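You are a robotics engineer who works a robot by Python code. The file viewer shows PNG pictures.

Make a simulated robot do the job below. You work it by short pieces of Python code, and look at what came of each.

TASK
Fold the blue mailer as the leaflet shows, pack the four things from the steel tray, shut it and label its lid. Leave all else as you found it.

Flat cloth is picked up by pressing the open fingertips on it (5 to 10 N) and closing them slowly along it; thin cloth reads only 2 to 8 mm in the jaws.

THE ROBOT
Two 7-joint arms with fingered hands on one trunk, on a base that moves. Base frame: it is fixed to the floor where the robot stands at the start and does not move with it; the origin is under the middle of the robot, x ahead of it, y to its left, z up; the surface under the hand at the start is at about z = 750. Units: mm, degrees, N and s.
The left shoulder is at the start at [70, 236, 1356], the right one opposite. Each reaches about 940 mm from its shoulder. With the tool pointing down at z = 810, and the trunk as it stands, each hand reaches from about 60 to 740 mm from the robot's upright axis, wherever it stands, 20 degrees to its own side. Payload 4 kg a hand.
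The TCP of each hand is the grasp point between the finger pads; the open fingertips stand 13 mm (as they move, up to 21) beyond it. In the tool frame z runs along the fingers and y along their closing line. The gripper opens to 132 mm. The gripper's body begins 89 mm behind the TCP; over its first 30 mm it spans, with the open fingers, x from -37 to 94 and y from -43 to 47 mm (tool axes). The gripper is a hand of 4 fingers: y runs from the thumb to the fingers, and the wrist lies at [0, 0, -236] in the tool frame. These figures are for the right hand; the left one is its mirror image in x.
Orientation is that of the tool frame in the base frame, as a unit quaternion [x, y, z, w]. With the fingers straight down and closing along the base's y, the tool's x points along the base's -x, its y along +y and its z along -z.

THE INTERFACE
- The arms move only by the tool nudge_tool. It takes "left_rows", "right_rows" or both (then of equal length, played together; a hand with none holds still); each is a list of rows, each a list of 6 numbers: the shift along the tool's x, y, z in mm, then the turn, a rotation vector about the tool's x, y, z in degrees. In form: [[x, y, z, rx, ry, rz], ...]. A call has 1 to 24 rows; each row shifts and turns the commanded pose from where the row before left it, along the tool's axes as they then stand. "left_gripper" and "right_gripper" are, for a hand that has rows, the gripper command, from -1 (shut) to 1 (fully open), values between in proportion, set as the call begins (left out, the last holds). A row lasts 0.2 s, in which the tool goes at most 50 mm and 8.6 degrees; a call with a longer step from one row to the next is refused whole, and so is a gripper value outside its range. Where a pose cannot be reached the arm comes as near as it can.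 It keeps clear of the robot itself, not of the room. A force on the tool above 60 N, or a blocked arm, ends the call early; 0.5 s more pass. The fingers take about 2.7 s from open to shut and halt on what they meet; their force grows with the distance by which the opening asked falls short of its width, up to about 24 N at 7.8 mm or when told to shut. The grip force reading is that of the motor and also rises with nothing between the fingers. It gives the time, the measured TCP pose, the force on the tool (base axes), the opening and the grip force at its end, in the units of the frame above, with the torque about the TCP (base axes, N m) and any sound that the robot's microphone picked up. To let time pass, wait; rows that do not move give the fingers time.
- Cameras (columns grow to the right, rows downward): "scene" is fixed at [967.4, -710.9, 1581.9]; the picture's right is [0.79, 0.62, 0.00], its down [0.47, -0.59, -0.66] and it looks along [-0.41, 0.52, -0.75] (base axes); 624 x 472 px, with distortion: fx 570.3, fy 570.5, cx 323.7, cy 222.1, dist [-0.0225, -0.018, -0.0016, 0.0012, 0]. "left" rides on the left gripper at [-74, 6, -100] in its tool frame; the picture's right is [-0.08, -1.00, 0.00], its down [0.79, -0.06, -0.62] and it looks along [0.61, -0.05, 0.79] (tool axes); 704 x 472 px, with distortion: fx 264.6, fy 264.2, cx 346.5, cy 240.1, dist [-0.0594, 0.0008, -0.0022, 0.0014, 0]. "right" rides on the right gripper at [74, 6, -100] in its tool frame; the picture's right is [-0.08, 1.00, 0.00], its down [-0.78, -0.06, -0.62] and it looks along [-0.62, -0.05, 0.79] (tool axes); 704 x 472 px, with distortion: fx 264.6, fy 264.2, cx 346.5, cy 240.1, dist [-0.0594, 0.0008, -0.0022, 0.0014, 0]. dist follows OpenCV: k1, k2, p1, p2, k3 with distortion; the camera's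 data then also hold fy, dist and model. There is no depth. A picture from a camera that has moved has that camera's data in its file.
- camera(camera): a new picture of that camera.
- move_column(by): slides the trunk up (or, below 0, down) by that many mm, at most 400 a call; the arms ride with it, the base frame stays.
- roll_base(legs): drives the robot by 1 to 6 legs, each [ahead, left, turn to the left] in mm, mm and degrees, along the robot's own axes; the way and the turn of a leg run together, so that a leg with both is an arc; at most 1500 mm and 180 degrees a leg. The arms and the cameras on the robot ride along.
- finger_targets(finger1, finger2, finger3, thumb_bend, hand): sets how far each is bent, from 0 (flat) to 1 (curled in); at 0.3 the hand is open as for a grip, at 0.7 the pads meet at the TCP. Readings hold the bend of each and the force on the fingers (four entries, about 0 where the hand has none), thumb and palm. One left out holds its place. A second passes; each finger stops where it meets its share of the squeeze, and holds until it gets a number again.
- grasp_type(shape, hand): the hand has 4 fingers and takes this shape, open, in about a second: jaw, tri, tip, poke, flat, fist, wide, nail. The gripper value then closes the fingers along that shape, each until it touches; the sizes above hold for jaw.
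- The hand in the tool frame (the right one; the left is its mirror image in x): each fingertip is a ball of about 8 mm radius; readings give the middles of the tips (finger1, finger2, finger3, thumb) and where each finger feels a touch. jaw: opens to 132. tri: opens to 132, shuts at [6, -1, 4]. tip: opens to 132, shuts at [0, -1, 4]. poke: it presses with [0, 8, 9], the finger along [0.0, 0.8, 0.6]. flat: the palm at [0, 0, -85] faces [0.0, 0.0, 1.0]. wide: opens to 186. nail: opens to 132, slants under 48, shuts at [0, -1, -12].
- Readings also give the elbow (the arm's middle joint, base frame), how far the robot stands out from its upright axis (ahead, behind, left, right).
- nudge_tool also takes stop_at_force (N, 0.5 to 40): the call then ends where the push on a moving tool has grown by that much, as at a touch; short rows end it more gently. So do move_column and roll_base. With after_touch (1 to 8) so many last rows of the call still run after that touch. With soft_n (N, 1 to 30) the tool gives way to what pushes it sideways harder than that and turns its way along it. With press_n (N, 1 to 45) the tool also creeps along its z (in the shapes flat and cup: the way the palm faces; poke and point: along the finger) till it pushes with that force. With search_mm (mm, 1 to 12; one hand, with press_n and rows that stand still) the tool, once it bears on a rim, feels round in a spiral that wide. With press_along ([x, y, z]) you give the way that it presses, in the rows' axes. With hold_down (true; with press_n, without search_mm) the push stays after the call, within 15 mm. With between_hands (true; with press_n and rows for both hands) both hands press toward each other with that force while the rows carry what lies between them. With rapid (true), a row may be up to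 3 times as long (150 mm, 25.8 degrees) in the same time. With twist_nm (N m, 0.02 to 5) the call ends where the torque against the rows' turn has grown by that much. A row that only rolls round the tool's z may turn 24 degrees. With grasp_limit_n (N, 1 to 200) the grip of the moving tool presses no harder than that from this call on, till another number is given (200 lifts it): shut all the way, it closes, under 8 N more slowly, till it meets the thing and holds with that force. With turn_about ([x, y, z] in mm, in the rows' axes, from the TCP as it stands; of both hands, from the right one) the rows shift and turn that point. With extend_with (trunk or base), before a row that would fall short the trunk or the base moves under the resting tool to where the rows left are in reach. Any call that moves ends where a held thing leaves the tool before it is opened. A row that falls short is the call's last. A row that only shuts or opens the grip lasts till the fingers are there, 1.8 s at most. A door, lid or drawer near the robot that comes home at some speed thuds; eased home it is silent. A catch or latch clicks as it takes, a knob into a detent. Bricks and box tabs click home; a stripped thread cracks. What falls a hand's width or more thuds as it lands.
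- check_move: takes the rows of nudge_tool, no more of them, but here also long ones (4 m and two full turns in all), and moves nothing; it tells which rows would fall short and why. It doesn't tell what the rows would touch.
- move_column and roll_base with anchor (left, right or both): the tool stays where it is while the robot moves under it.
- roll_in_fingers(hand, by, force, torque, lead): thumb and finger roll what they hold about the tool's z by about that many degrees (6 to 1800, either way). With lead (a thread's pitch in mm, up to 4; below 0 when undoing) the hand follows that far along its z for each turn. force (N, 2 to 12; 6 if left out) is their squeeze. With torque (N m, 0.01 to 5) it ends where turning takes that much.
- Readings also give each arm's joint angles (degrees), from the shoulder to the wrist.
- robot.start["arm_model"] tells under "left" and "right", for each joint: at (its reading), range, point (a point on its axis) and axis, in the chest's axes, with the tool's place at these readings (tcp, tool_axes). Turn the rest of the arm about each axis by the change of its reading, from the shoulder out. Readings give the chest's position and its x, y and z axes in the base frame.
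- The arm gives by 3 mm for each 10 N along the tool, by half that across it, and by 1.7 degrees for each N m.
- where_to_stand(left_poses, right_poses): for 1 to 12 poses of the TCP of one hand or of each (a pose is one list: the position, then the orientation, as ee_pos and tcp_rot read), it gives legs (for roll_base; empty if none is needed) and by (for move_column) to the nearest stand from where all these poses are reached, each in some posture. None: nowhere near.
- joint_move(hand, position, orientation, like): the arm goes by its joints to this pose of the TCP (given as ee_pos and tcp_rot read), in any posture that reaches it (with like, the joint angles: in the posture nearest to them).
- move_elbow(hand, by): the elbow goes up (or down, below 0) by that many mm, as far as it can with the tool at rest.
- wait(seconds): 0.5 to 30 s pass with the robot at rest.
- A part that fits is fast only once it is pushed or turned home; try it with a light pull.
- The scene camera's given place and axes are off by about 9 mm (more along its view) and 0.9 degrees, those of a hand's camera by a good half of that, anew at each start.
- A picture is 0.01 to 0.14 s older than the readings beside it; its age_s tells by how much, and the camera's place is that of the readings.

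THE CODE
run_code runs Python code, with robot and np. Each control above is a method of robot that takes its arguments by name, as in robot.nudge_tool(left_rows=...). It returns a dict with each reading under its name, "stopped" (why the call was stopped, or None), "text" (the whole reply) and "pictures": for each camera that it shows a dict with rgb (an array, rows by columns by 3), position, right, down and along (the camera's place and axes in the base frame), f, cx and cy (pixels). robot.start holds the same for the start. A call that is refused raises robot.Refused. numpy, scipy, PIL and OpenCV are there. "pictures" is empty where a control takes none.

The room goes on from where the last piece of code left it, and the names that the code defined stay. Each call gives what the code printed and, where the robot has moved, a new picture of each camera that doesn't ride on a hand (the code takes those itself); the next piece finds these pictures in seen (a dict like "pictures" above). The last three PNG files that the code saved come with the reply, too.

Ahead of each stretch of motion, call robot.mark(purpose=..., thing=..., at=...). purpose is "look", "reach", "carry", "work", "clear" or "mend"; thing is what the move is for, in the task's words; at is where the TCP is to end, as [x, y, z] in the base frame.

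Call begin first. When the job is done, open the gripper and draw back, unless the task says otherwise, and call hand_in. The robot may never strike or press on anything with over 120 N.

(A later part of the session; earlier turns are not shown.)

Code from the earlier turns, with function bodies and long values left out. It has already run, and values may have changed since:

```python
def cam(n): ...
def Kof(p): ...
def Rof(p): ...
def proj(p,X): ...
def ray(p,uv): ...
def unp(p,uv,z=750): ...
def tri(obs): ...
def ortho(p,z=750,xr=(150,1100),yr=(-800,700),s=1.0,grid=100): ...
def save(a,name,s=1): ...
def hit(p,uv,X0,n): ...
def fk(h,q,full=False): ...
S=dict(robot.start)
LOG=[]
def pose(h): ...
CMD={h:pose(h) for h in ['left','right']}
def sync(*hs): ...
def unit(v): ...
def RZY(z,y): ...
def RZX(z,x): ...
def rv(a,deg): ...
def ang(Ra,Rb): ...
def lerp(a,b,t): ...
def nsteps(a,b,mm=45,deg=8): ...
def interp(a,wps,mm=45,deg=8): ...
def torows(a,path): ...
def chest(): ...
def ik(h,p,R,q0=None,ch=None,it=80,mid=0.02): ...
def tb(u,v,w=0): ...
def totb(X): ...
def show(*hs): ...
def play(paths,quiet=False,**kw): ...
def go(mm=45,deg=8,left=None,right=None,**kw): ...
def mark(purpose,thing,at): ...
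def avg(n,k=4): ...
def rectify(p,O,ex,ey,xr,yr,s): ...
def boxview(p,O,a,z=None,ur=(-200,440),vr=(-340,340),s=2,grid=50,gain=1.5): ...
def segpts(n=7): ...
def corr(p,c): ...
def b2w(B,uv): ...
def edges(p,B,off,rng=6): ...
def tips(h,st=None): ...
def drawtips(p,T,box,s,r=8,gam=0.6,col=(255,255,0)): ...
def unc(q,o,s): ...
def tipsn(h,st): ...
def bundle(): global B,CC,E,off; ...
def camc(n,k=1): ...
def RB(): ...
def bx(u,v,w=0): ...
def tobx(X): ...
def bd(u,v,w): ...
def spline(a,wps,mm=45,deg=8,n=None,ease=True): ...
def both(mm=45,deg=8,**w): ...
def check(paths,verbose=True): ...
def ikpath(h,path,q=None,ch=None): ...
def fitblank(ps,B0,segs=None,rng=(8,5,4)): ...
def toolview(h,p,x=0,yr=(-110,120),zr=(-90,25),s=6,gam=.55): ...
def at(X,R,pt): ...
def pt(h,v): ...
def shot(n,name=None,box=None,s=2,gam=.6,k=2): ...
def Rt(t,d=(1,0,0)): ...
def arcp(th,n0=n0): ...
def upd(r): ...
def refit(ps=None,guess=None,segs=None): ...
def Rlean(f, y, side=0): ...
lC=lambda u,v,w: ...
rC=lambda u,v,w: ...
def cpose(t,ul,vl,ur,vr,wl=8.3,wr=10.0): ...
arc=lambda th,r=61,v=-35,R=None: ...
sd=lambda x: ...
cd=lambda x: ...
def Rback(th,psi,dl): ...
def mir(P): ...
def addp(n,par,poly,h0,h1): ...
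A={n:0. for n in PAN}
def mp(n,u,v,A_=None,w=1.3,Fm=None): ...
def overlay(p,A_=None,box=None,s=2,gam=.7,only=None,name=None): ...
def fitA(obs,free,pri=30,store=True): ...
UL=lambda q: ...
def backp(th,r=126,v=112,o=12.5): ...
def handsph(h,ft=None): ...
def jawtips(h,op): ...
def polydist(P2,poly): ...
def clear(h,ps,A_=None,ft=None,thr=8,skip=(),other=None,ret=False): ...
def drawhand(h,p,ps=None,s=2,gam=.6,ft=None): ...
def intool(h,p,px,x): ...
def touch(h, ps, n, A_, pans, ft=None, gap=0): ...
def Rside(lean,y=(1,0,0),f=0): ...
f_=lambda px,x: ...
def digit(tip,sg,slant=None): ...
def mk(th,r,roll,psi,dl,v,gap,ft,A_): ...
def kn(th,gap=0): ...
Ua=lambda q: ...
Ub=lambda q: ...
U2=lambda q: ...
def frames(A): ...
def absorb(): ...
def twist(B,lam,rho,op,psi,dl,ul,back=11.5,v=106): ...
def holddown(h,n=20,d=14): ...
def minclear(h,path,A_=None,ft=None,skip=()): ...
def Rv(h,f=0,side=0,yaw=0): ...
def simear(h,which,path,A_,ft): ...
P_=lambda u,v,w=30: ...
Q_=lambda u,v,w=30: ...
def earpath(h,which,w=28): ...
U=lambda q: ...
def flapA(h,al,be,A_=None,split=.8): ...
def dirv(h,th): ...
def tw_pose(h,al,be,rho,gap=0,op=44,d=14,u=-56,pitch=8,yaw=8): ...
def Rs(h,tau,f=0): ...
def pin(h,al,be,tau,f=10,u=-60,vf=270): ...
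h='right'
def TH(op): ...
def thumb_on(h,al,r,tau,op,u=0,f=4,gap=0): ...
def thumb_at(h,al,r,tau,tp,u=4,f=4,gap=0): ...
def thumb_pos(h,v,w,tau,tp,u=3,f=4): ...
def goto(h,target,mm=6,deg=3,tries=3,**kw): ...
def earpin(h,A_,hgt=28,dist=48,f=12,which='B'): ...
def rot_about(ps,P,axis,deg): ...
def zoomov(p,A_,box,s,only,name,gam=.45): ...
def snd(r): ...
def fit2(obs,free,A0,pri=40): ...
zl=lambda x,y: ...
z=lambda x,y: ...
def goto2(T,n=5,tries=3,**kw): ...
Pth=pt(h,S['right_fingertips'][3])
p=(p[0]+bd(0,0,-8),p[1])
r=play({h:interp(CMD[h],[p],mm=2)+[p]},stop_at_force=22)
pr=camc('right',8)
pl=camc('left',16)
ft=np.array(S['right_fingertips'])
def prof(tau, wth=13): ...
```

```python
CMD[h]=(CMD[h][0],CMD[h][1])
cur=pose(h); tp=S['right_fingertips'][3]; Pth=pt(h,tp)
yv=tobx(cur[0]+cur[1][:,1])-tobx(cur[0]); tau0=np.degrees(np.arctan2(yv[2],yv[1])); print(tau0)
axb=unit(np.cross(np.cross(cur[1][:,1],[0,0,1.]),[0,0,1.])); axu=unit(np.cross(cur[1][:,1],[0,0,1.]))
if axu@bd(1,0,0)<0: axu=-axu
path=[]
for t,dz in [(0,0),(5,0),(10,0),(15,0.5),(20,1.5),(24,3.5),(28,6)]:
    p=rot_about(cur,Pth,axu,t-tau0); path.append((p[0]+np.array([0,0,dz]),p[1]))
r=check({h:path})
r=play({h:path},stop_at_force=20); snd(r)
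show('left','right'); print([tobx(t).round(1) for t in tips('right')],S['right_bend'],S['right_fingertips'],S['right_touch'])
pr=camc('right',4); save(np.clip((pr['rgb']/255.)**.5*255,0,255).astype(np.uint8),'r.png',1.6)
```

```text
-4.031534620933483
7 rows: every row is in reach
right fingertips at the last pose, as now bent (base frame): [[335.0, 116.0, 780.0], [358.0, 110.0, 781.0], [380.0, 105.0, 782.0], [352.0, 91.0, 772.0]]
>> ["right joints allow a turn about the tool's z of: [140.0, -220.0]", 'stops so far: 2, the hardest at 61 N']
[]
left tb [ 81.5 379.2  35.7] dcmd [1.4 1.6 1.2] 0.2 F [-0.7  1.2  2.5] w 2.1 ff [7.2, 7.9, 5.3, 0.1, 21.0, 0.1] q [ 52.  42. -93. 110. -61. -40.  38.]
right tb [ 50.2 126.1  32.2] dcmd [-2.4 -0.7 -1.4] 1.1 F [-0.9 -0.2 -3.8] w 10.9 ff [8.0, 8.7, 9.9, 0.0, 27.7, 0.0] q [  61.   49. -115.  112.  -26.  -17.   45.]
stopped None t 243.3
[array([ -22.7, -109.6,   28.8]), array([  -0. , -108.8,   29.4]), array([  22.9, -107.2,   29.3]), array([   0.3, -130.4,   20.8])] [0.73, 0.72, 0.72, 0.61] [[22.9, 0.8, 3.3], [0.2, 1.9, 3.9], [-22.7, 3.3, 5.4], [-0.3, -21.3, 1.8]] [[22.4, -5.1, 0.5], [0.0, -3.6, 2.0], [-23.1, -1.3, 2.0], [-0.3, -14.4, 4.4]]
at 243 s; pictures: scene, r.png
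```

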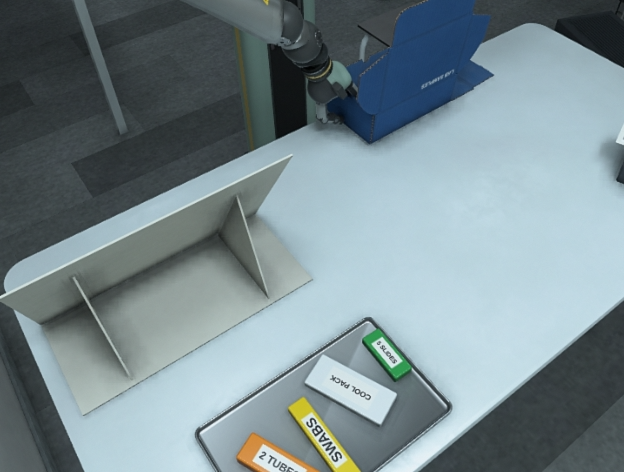

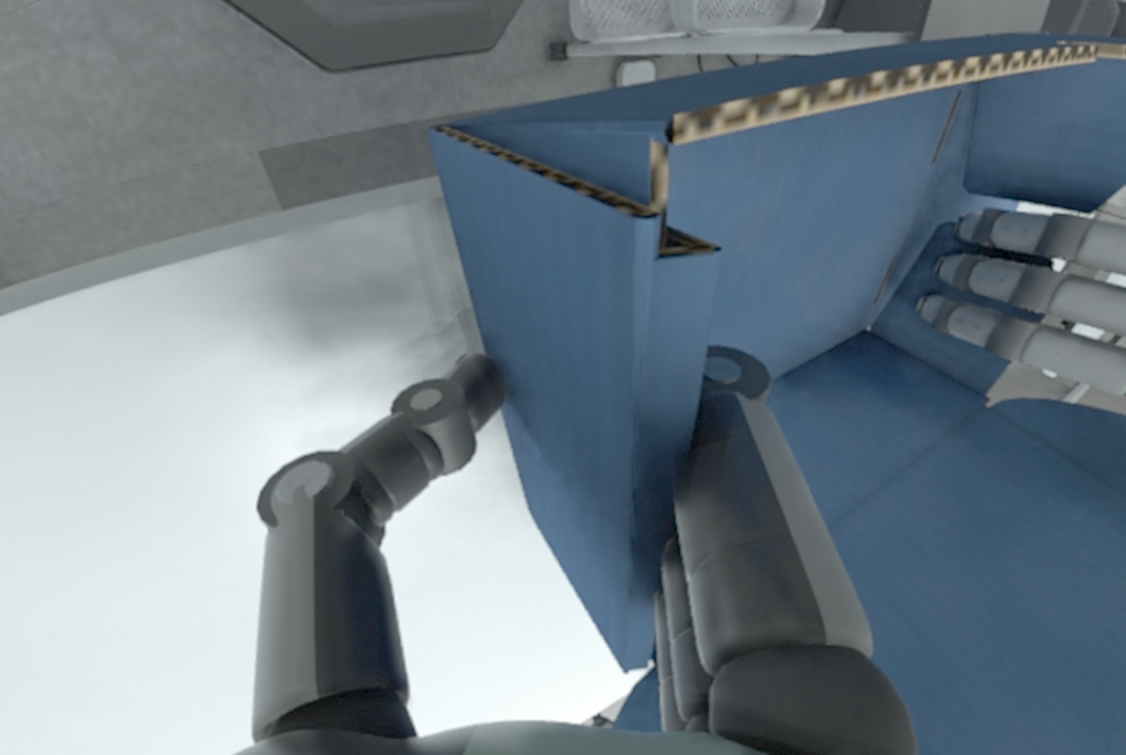

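```python
p=(CMD[h][0]+bd(0,0,-16),CMD[h][1])
mark('work','right inner wall of the blue mailer',p[0])
r=play({h:interp(CMD[h],[p],mm=2.7)+[p]},stop_at_force=34); snd(r); print(r['text'][:200])
show('left','right'); print([tobx(t).round(1) for t in tips('right')],S['right_bend'],S['right_fingertips'],S['right_touch'])
pr=camc('right',4); save(np.clip((pr['rgb']/255.)**.5*255,0,255).astype(np.uint8),'r.png',1.6)
pl=camc('left',12); save(np.clip((pl['rgb'][240:325,10:130]/255.)**.35*255*1.4,0,255).astype(np.uint8),'l.png',9)
```

```text
>> ["right joints allow a turn about the tool's z of: [140.0, -220.0]", 'stops so far: 2, the hardest at 61 N']
[]
clock: 244.9
left_ee_pos: [448.8, 346.0, 784.7]
left_tcp_rot: [0.955, -0.287, 0.06, 0.035]
left_contact_force: [0.6, -0.2, 1.2]
left_wrist_torque: [0.0, -0.03, 0.04]
left_grip_width: 1.8
left_grasp_fo
left tb [ 80.3 380.1  34.7] dcmd [0.2 2.4 0.2] 0.4 F [ 0.6 -0.   1.2] w 1.8 ff [6.9, 8.0, 4.5, 0.0, 20.2, 0.1] q [ 51.  42. -93. 110. -61. -40.  38.]
right tb [ 49.4 125.7  22.9] dcmd [-3.3 -1.2  5.3] 0.6 F [-2.9 -3.  12.3] w 11.0 ff [8.8, 8.3, 10.2, 0.0, 27.4, 0.0] q [  60.   48. -116.  110.  -24.  -16.   43.]
stopped None t 244.9
[array([ -23.6, -110.1,   19.5]), array([  -0.8, -109.2,   20.1]), array([  21.8, -108.8,   21.9]), array([  -1.1, -129.8,   12.9])] [0.73, 0.72, 0.72, 0.61] [[22.9, 0.8, 3.3], [0.2, 1.9, 3.9], [-22.5, 3.1, 3.3], [0.3, -19.7, 0.8]] [[23.6, -4.3, 2.7], [0.4, -2.9, 2.4], [-22.6, -1.2, 1.6], [0.2, -14.8, 3.9]]
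at 245 s; pictures: scene, r.png, l.png
```

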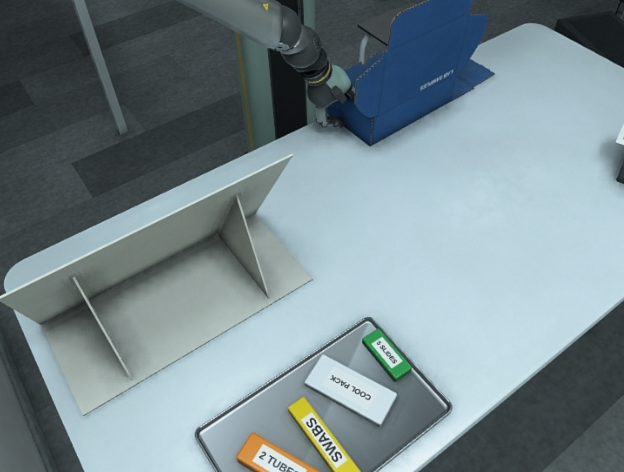

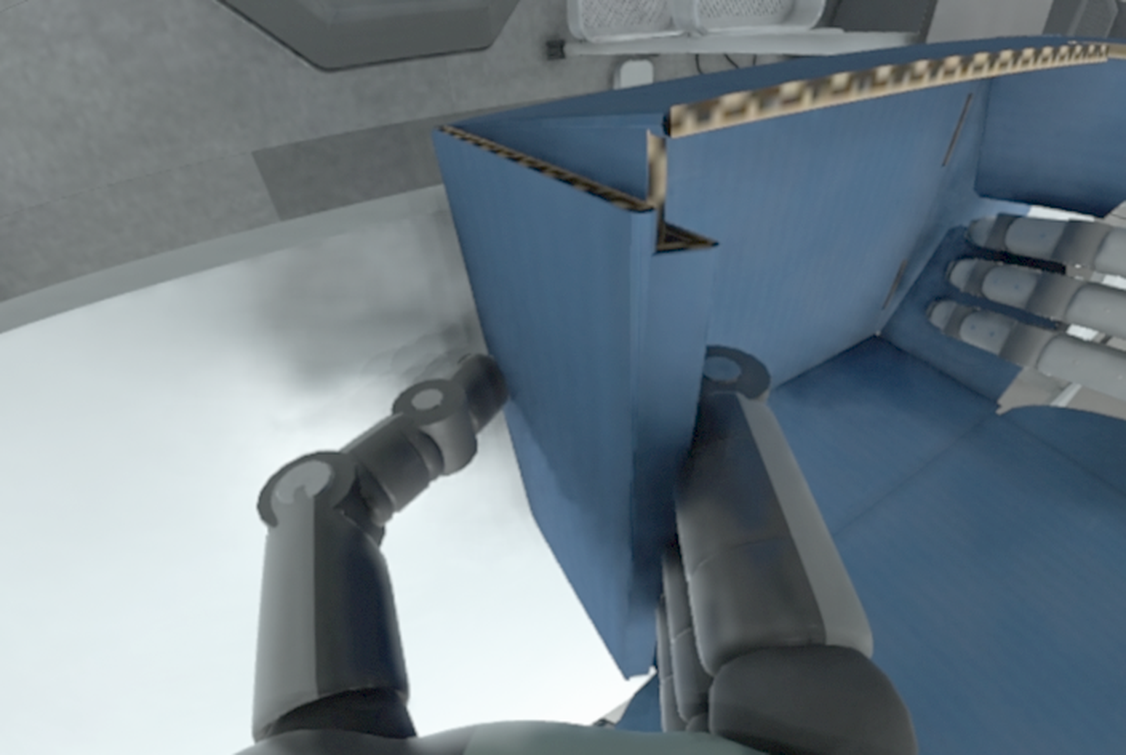

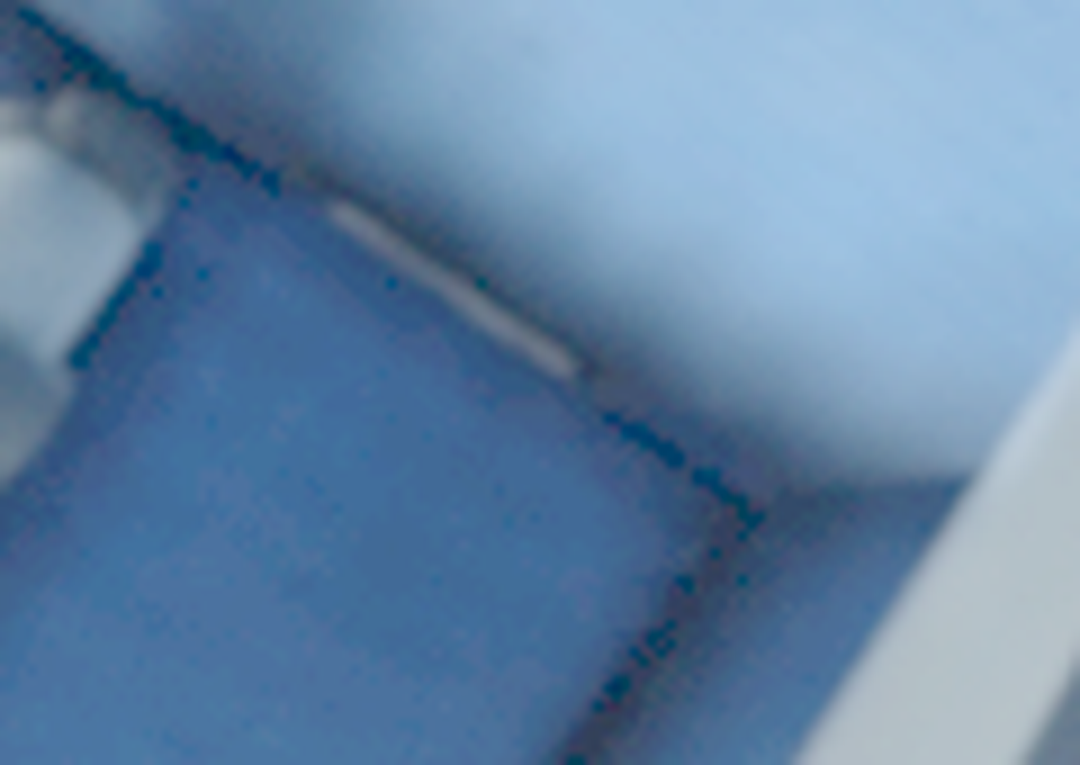

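```python
p=rot_about(CMD[h],pt(h,S['right_fingertips'][3]),axu,2.5); p=(p[0]+bd(0,0,-7),p[1])
r=play({h:interp(CMD[h],[p],mm=1.8)+[p]},stop_at_force=24); snd(r)
show('left','right'); print([tobx(t).round(1) for t in tips('right')],S['right_bend'],S['right_fingertips'],S['right_touch'],S['right_wrist_torque'])
pr=camc('right',4); save(np.clip((pr['rgb']/255.)**.5*255,0,255).astype(np.uint8),'r.png',1.6)
pl=camc('left',12); save(np.clip((pl['rgb'][240:325,10:130]/255.)**.35*255*1.4,0,255).astype(np.uint8),'l.png',9)
```

```text
>> ["right joints allow a turn about the tool's z of: [140.0, -220.0]", 'stops so far: 2, the hardest at 61 N']
[]
left tb [ 81.2 378.5  35.8] dcmd [1.1 0.9 1.3] 0.4 F [2.1 0.7 3.6] w 1.8 ff [7.0, 8.1, 4.6, 0.1, 20.5, 0.1] q [ 51.  42. -93. 110. -61. -40.  38.]
right tb [ 50.8 126.1  20.6] dcmd [-1.8 -0.6  9.2] 1.6 F [-5.6 -2.5 26.4] w 12.9 ff [11.2, 14.4, 12.0, 0.1, 34.4, 0.0] q [  60.   49. -116.  109.  -22.  -14.   42.]
stopped None t 246.3
[array([ -21.9, -108.8,   16. ]), array([  -0.1, -109. ,   18.1]), array([  24.1, -107.4,   19.5]), array([   0.7, -129.1,   11.7])] [0.73, 0.72, 0.72, 0.61] [[22.8, 1.0, 4.7], [0.9, 1.8, 3.6], [-23.3, 3.8, 4.0], [0.0, -18.9, -0.5]] [[22.8, 26.4, -56.0], [0.4, 27.6, -54.5], [-23.2, 27.2, -53.1], [0.9, -13.9, 3.2]] [-1.37, 0.37, -0.04]
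at 246 s; pictures: scene, r.png, l.png
```

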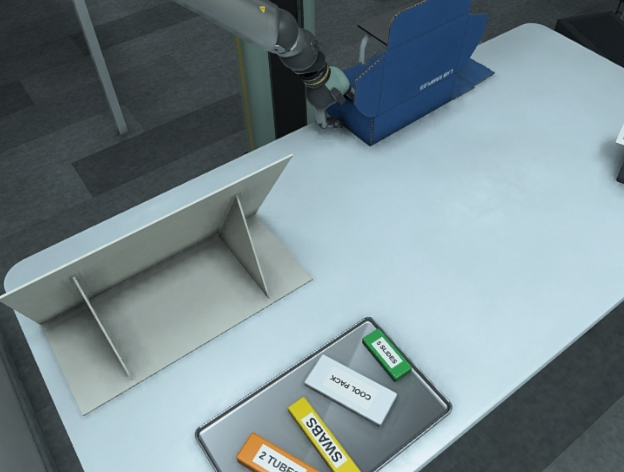

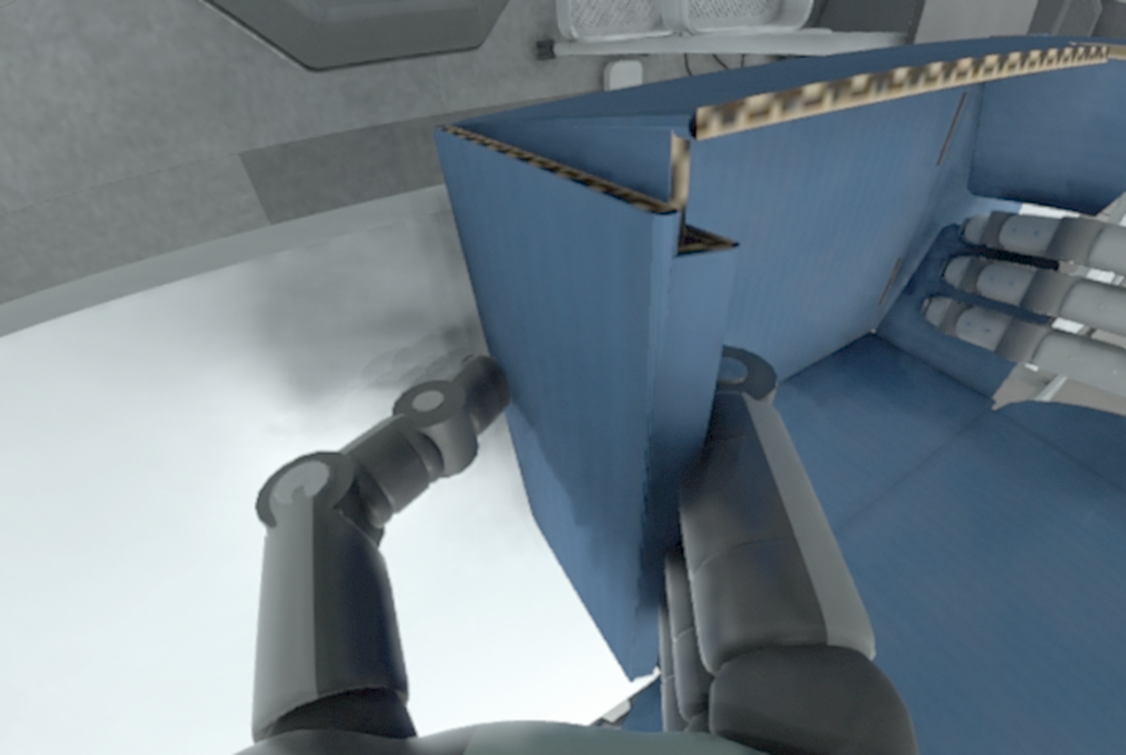

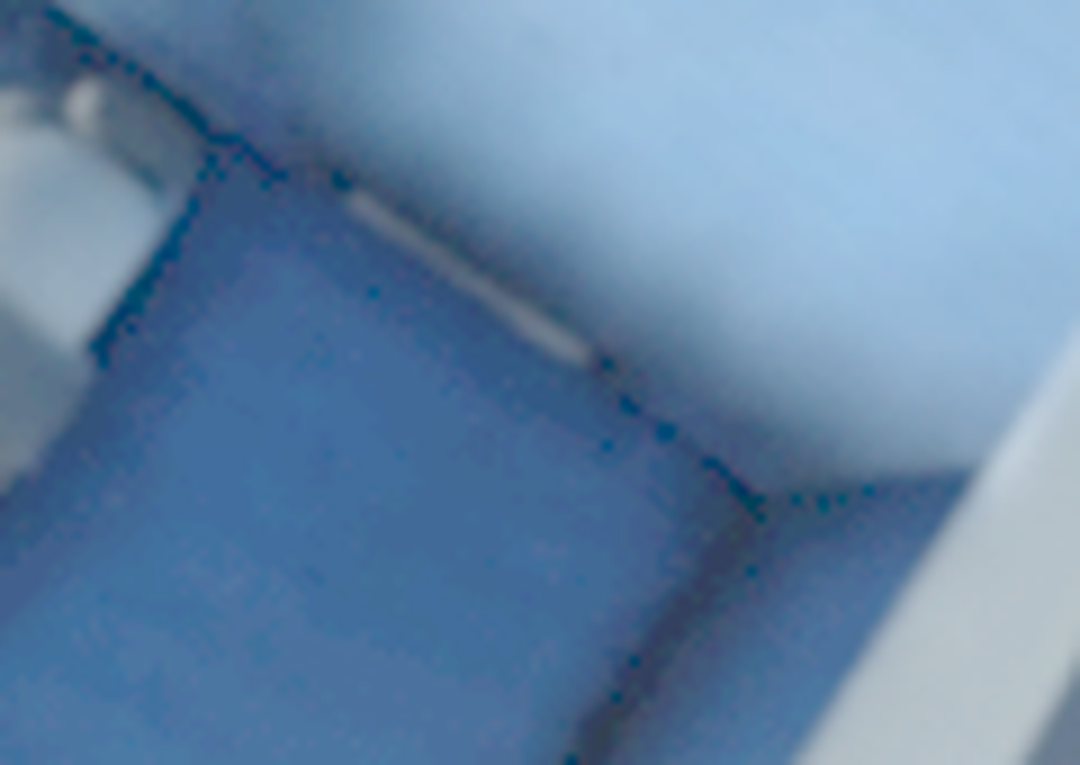

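```python
p=rot_about(CMD[h],pt(h,S['right_fingertips'][3]),axu,1.5); p=(p[0]+bd(0,0,-7),p[1])
r=play({h:interp(CMD[h],[p],mm=1.8)+[p]},stop_at_force=22); snd(r)
show('left','right'); print([tobx(t).round(1) for t in tips('right')],S['right_bend'],S['right_fingertips'],S['right_touch'],S['right_wrist_torque'])
pr=camc('right',4); save(np.clip((pr['rgb'][60:200,370:510]/255.)**.5*255,0,255).astype(np.uint8),'r.png',7)
pl=camc('left',12); save(np.clip((pl['rgb'][240:325,10:130]/255.)**.35*255*1.4,0,255).astype(np.uint8),'l.png',9)
```

```text
>> ["right joints allow a turn about the tool's z of: [140.0, -220.0]", 'stops so far: 2, the hardest at 61 N']
[]
left tb [ 80.1 379.2  36.7] dcmd [-0.   1.5  2.2] 0.4 F [1.7 1.2 5.5] w 2.2 ff [7.8, 8.9, 4.6, 0.1, 22.2, 0.0] q [ 51.  42. -93. 110. -61. -40.  38.]
right tb [ 50.9 125.7  19.1] dcmd [-1.7 -1.  14.3] 2.7 F [-7.6 -4.4 40.3] w 14.4 ff [14.3, 17.9, 14.4, 0.0, 41.5, 0.0] q [  59.   49. -116.  108.  -21.  -14.   41.]
stopped None t 247.7
[array([ -22.3, -109.5,   16.5]), array([   0.8, -107.6,   17.2]), array([  24.2, -107.8,   18. ]), array([   0.8, -129.4,   10.1])] [0.73, 0.72, 0.72, 0.6] [[23.2, 1.6, 2.8], [0.1, 3.6, 4.0], [-23.3, 3.8, 4.0], [0.0, -18.9, -0.5]] [[22.4, 26.2, -55.5], [-0.2, 27.0, -54.8], [-23.2, 28.5, -54.0], [-0.1, -14.5, 2.5]] [-1.99, 0.54, -0.06]
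at 248 s; pictures: scene, r.png, l.png
```

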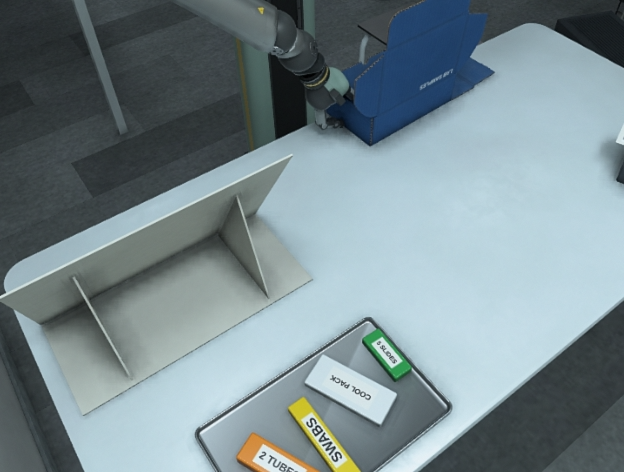

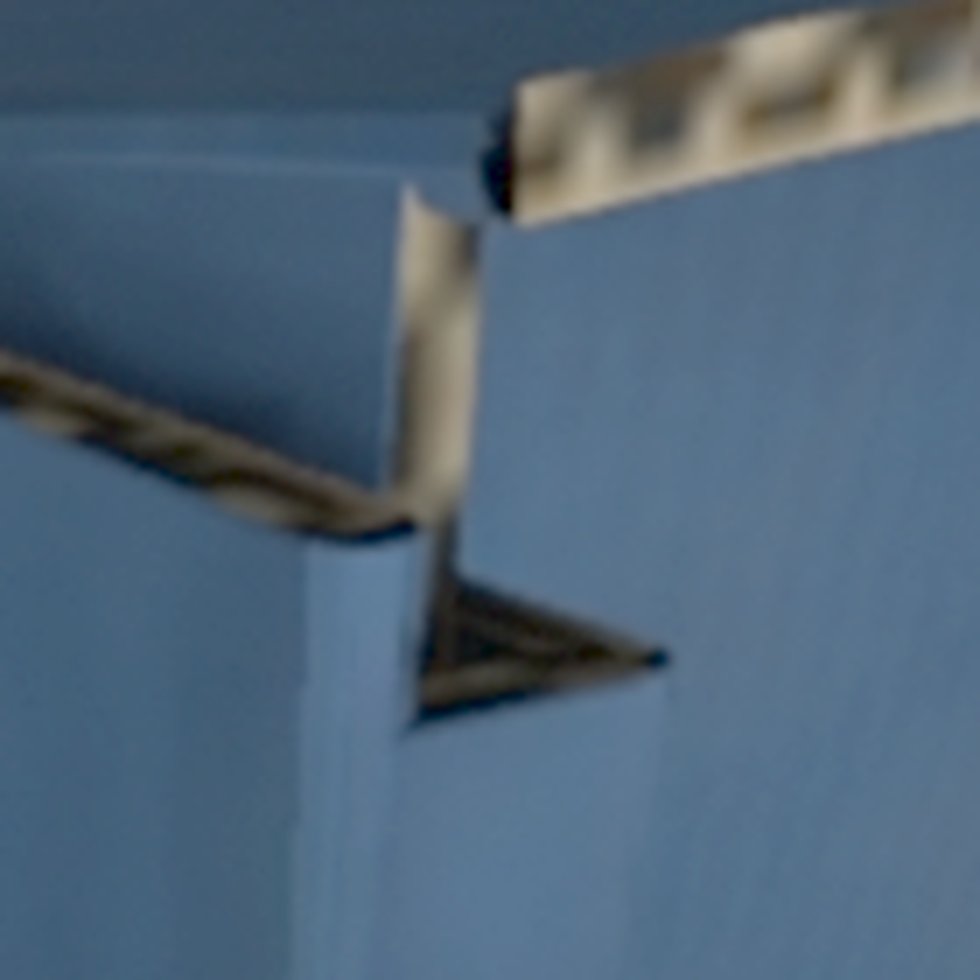

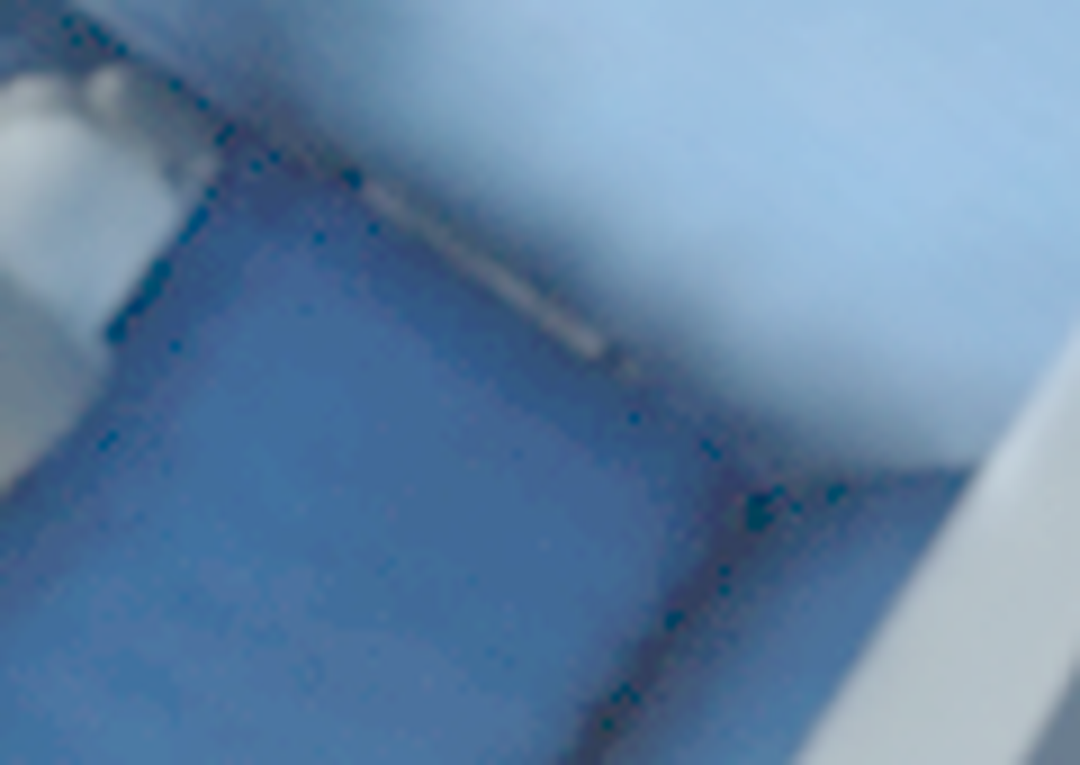

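```python
p=rot_about(CMD[h],pt(h,S['right_fingertips'][3]),axu,2.5); p=(p[0]+bd(0,0,-4),p[1])
r=play({h:interp(CMD[h],[p],mm=1.2,deg=.7)+[p]},stop_at_force=15); snd(r)
show('left','right'); print([tobx(t).round(1) for t in tips('right')],S['right_bend'],S['right_fingertips'],S['right_touch'],S['right_wrist_torque'])
pr=camc('right',4); save(np.clip((pr['rgb']/255.)**.5*255,0,255).astype(np.uint8),'r.png',1.6)
pl=camc('left',12); save(np.clip((pl['rgb'][240:325,10:130]/255.)**.35*255*1.4,0,255).astype(np.uint8),'l.png',9)
```

```text
>> ["right joints allow a turn about the tool's z of: [150.0, -220.0]", 'stops so far: 2, the hardest at 61 N']
[]
left tb [ 80.9 378.5  37.2] dcmd [0.8 0.8 2.7] 0.7 F [0.8 1.1 8.2] w 2.5 ff [8.2, 9.1, 4.3, 0.0, 23.1, 0.0] q [ 52.  41. -93. 110. -62. -40.  38.]
right tb [ 51.1 125.9  18.6] dcmd [-1.6 -0.9 17. ] 4.2 F [-7.1 -3.6 49. ] w 15.9 ff [16.9, 20.9, 17.1, 0.0, 49.1, 0.0] q [  59.   50. -116.  108.  -20.  -12.   40.]
stopped None t 249.1
[array([ -22.1, -109.2,   16. ]), array([   1. , -107.3,   16.8]), array([  24.4, -107.6,   17.7]), array([   0.4, -128.5,   10.1])] [0.73, 0.72, 0.72, 0.6] [[23.2, 1.6, 2.8], [0.1, 3.6, 4.0], [-23.3, 3.8, 4.0], [0.5, -18.1, -1.0]] [[23.3, 26.8, -56.0], [0.1, 28.4, -55.8], [-23.1, 28.5, -54.2], [1.2, -15.2, 3.4]] [-2.62, 0.77, -0.1]
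at 249 s; pictures: scene, r.png, l.png
```

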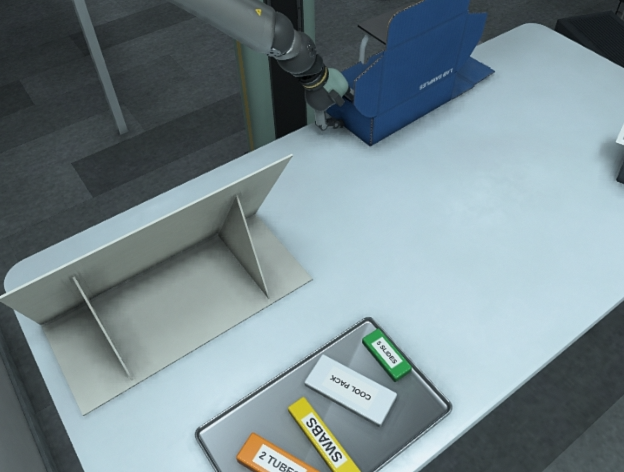

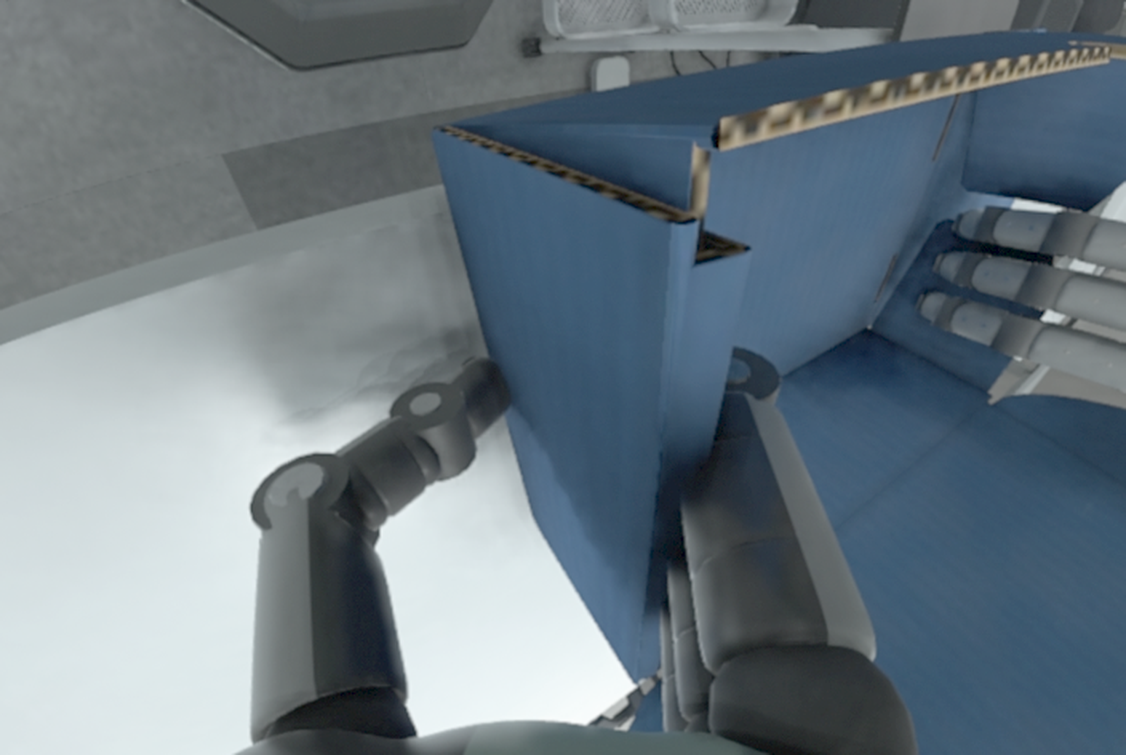

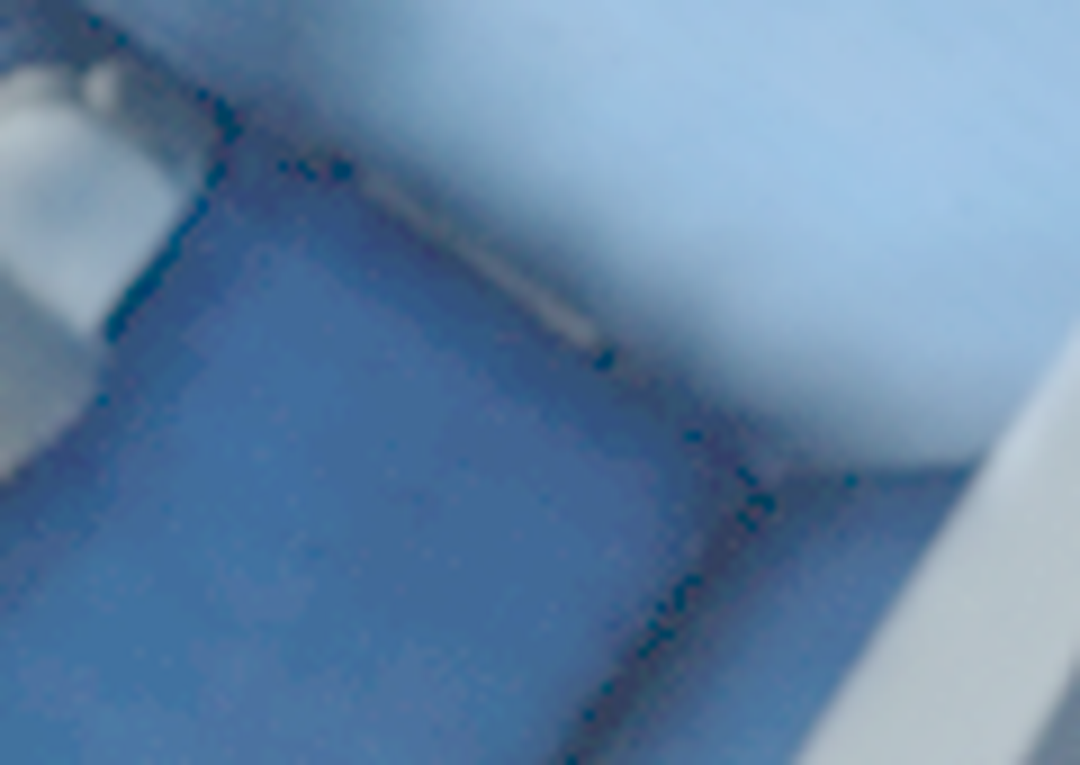

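```python
print(type(LOG),len(LOG), type(LOG[-1]))
import re
for i,x in enumerate(LOG):
    t=x['text'] if isinstance(x,dict) and 'text' in x else str(x)
    for l in t.split('\n'):
        if re.search('sound|click|hear|thud|crack|micro',l,re.I): print(i,l[:200])
print(r['text'])
pr=camc('right',8); save(np.clip((pr['rgb'][65:185,390:510]/255.)**.5*255,0,255).astype(np.uint8),'r.png',8)
```

```text
<class 'list'> 119 <class 'dict'>
clock: 249.1
left_ee_pos: [449.0, 344.3, 787.2]
left_tcp_rot: [0.956, -0.285, 0.059, 0.032]
left_contact_force: [1.1, 0.9, 8.2]
left_wrist_torque: [0.04, -0.07, 0.07]
left_grip_width: 2.5
left_grasp_force: 23.9
left_shape: jaw
left_bend: [0.72, 0.72, 0.72, 0.67]
left_finger forces: [8.2, 9.1, 4.3, 0.0, 23.1, 0.0]
left_fingertips: [[-22.8, 3.4, 2.6], [-0.1, 2.6, 4.3], [23.6, 2.1, 3.7], [0.4, -11.5, 2.5]]
left_touch: [[-22.7, -1.8, 3.7], [0.7, -3.3, 4.2], [22.7, -4.4, 4.6], [0.2, -5.7, 3.4]]
left_joint angles: [51.6, 41.2, -93.1, 109.5, -61.9, -39.8, 38.4]
left_elbow: [438.6, 651.5, 1177.3]
right_ee_pos: [357.1, 107.2, 768.6]
right_tcp_rot: [0.128, 0.956, 0.257, 0.053]
right_contact_force: [-7.8, -1.7, 49.0]
right_wrist_torque: [-2.62, 0.77, -0.1]
right_grip_width: 15.9
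right_grasp_force: 23.8
right_shape: jaw
right_bend: [0.73, 0.72, 0.72, 0.6]
right_finger forces: [16.9, 20.9, 17.1, 0.0, 49.1, 0.0]
right_fingertips: [[23.2, 1.6, 2.8], [0.1, 3.6, 4.0], [-23.3, 3.8, 4.0], [0.5, -18.1, -1.0]]
right_touch: [[23.3, 26.8, -56.0], [0.1, 28.4, -55.8], [-23.1, 28.5, -54.2], [1.2, -15.2, 3.4]]
right_joint angles: [58.7, 49.6, -115.8, 107.7, -20.3, -12.5, 40.4]
right_elbow: [196.4, -237.1, 1213.9]
right joints allow a turn about the tool's z of: [150.0, -220.0]
trunk travel left (down, up): [-833.0, 107.0]
robot x, y, heading: [48.8, 299.1, -14.5]
stands out: [451.0, 288.0, 509.0, 561.0]
chest position: [47.8, 298.2, 1354.6]
chest axes: [[0.9691, -0.2465, 0.0013], [0.2465, 0.9691, -0.0006], [-0.0011, 0.0009, 1.0]]
stops so far: 2, the hardest at 61 N
at 249 s; pictures: r.png
```

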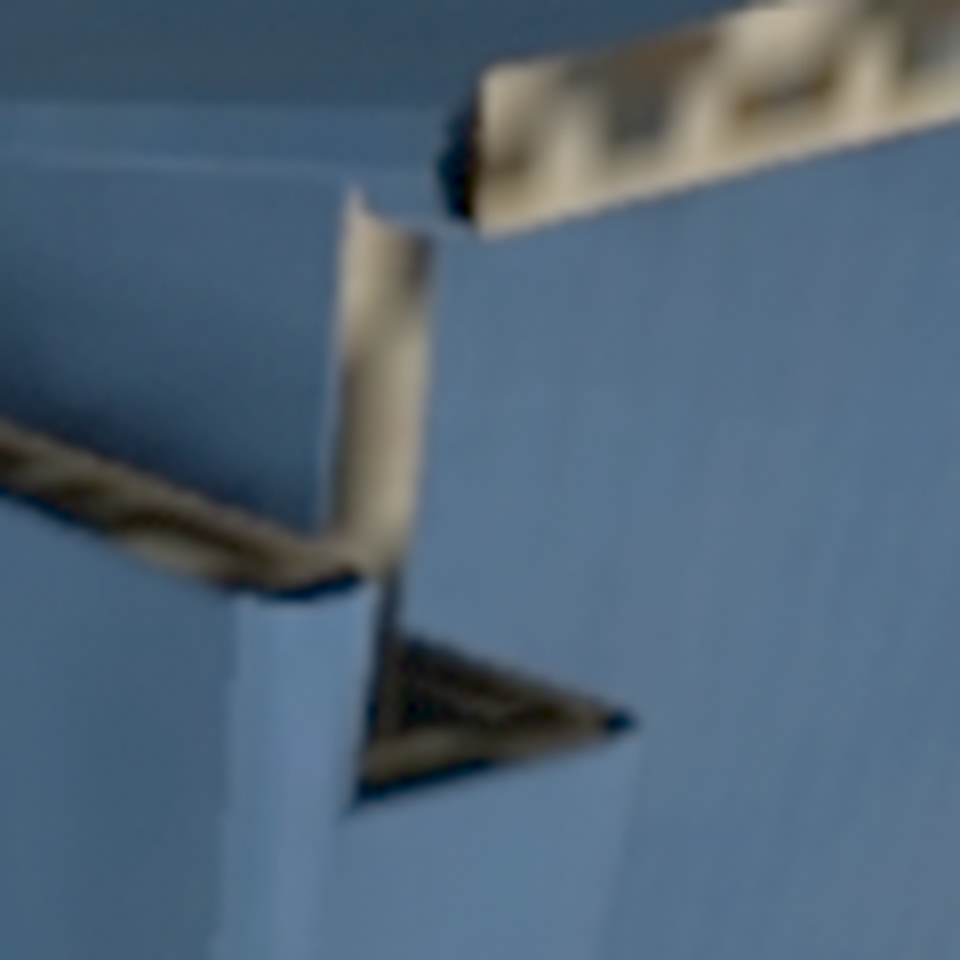

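```python
p=rot_about(CMD[h],pt(h,S['right_fingertips'][3]),axu,-6); p=(p[0]+bd(0,0,6),p[1])
r=play({h:interp(CMD[h],[p],mm=1.8,deg=1.2)+[p]},right_gripper=-1); snd(r)
show('left','right'); print([tobx(t).round(1) for t in tips('right')],S['right_bend'],S['right_fingertips'],S['right_touch'],S['right_wrist_torque'])
pr=camc('right',6); save(np.clip((pr['rgb'][65:185,370:490]/255.)**.5*255,0,255).astype(np.uint8),'r.png',8)
pl=camc('left',12); save(np.clip((pl['rgb'][240:325,10:130]/255.)**.35*255*1.4,0,255).astype(np.uint8),'l.png',9)
```

```text
>> ["right joints allow a turn about the tool's z of: [140.0, -220.0]", 'heard: click, click', 'stops so far: 2, the hardest at 61 N']
['heard: click, click']
left tb [ 80.3 379.2  35.3] dcmd [0.2 1.6 0.8] 0.7 F [0.2 0.5 1.7] w 1.9 ff [8.3, 8.6, 4.3, 0.1, 22.6, 0.0] q [ 51.  41. -93. 109. -62. -40.  38.]
right tb [ 51.5 124.7  17.5] dcmd [-1.1 -1.2 11.6] 1.2 F [-6.1 -5.  33.9] w 14.4 ff [10.9, 12.2, 11.4, 0.1, 32.0, 0.1] q [  60.   48. -116.  109.  -23.  -16.   42.]
stopped None t 250.4
[array([ -21.6, -109. ,   14. ]), array([   1.4, -108.6,   15.4]), array([  24.6, -107.3,   16.8]), array([   1.6, -130.1,    9.6])] [0.73, 0.72, 0.72, 0.61] [[23.1, 2.7, 4.2], [0.1, 3.6, 4.0], [-23.1, 5.4, 4.3], [-0.2, -18.1, -0.7]] [[22.7, -3.3, 0.9], [0.1, 27.1, -56.6], [-23.3, 0.0, 1.7], [0.0, -12.7, 1.9]] [-0.77, 0.21, -0.04]
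at 250 s; pictures: scene, r.png, l.png
```

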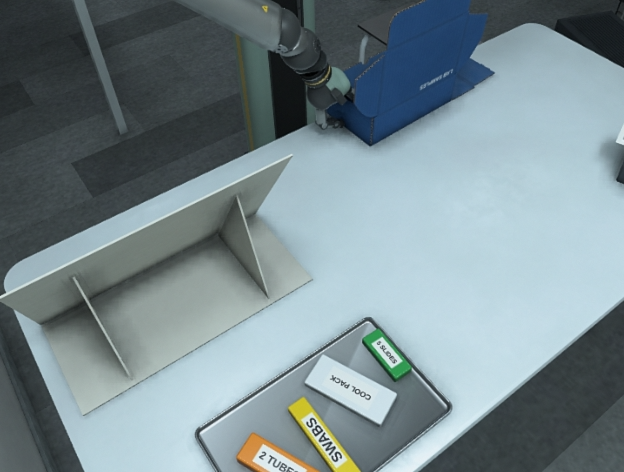

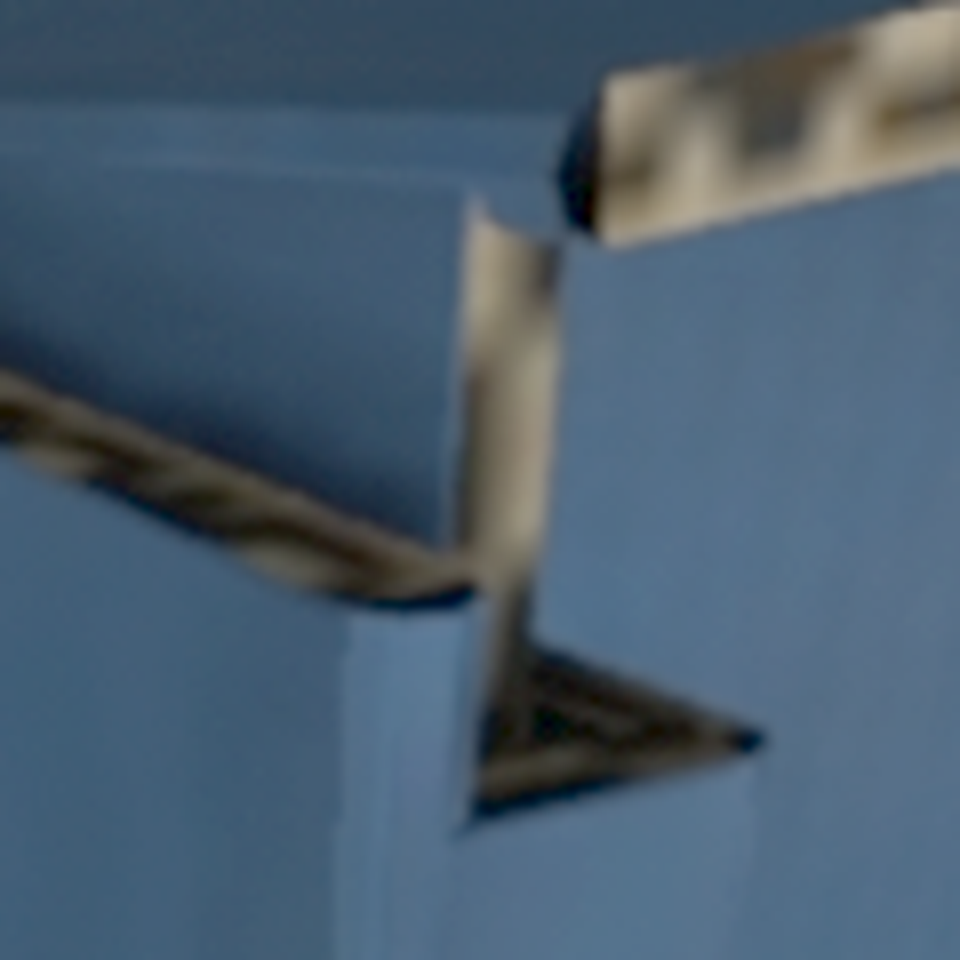

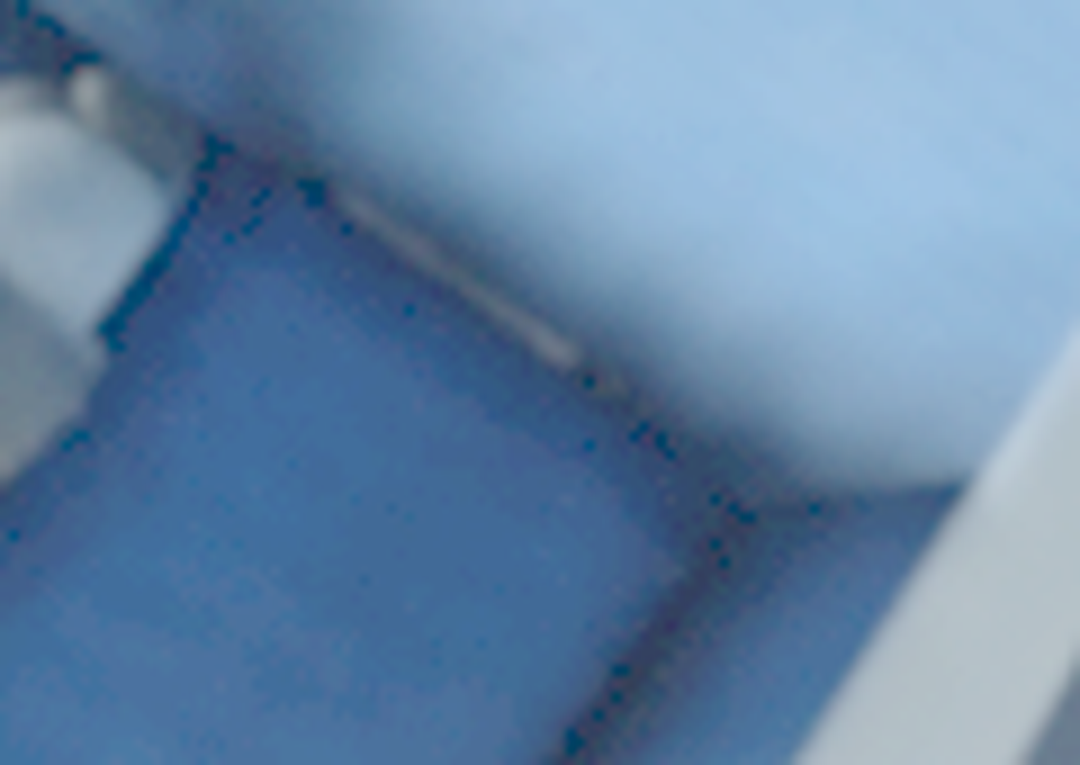

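```python
A.update(oR=90,sR=90,iR=90,eFR=90,eBR=90,F=86.5,B=88)
pr=camc('right',4); pl=camc('left',4); ps=camc('scene',4)
save(np.clip((pr['rgb']/255.)**.5*255,0,255).astype(np.uint8),'r.png',1.6)
cur=pose(h); Pth=pt(h,S['right_fingertips'][3])
# unload first (the command lies below the measured pose)
r=play({h:interp(CMD[h],[(cur[0]+bd(0,0,-1),cur[1])],mm=6)}); snd(r); show('right')
sync('right'); cur=pose(h)
RRb=Rs(h,1,0)
w1=(cur[0]+bd(0,0,8),lerp(cur,(cur[0],RRb),.35)[1]); w2=(cur[0]+bd(4,4,14),lerp(cur,(cur[0],RRb),.75)[1]); w3=(bx(8,-66,30),RRb)
print([tobx(w[0]).round(0) for w in (w1,w2,w3)])
```

```text
>> ["right joints allow a turn about the tool's z of: [140.0, -220.0]", 'stops so far: 2, the hardest at 61 N']
[]
right tb [ 51.4 125.4  19.4] dcmd [-0.1  0.7  2.9] 0.6 F [-0.2 -0.8  3.7] w 13.3 ff [7.9, 8.9, 8.0, 0.1, 24.3, 0.0] q [  60.   48. -116.  110.  -24.  -17.   43.]
stopped None t 251.1
[array([   1., -113.,   27.]), array([   5., -109.,   33.]), array([  8., -66.,  30.])]
at 251 s; pictures: scene, r.png
```

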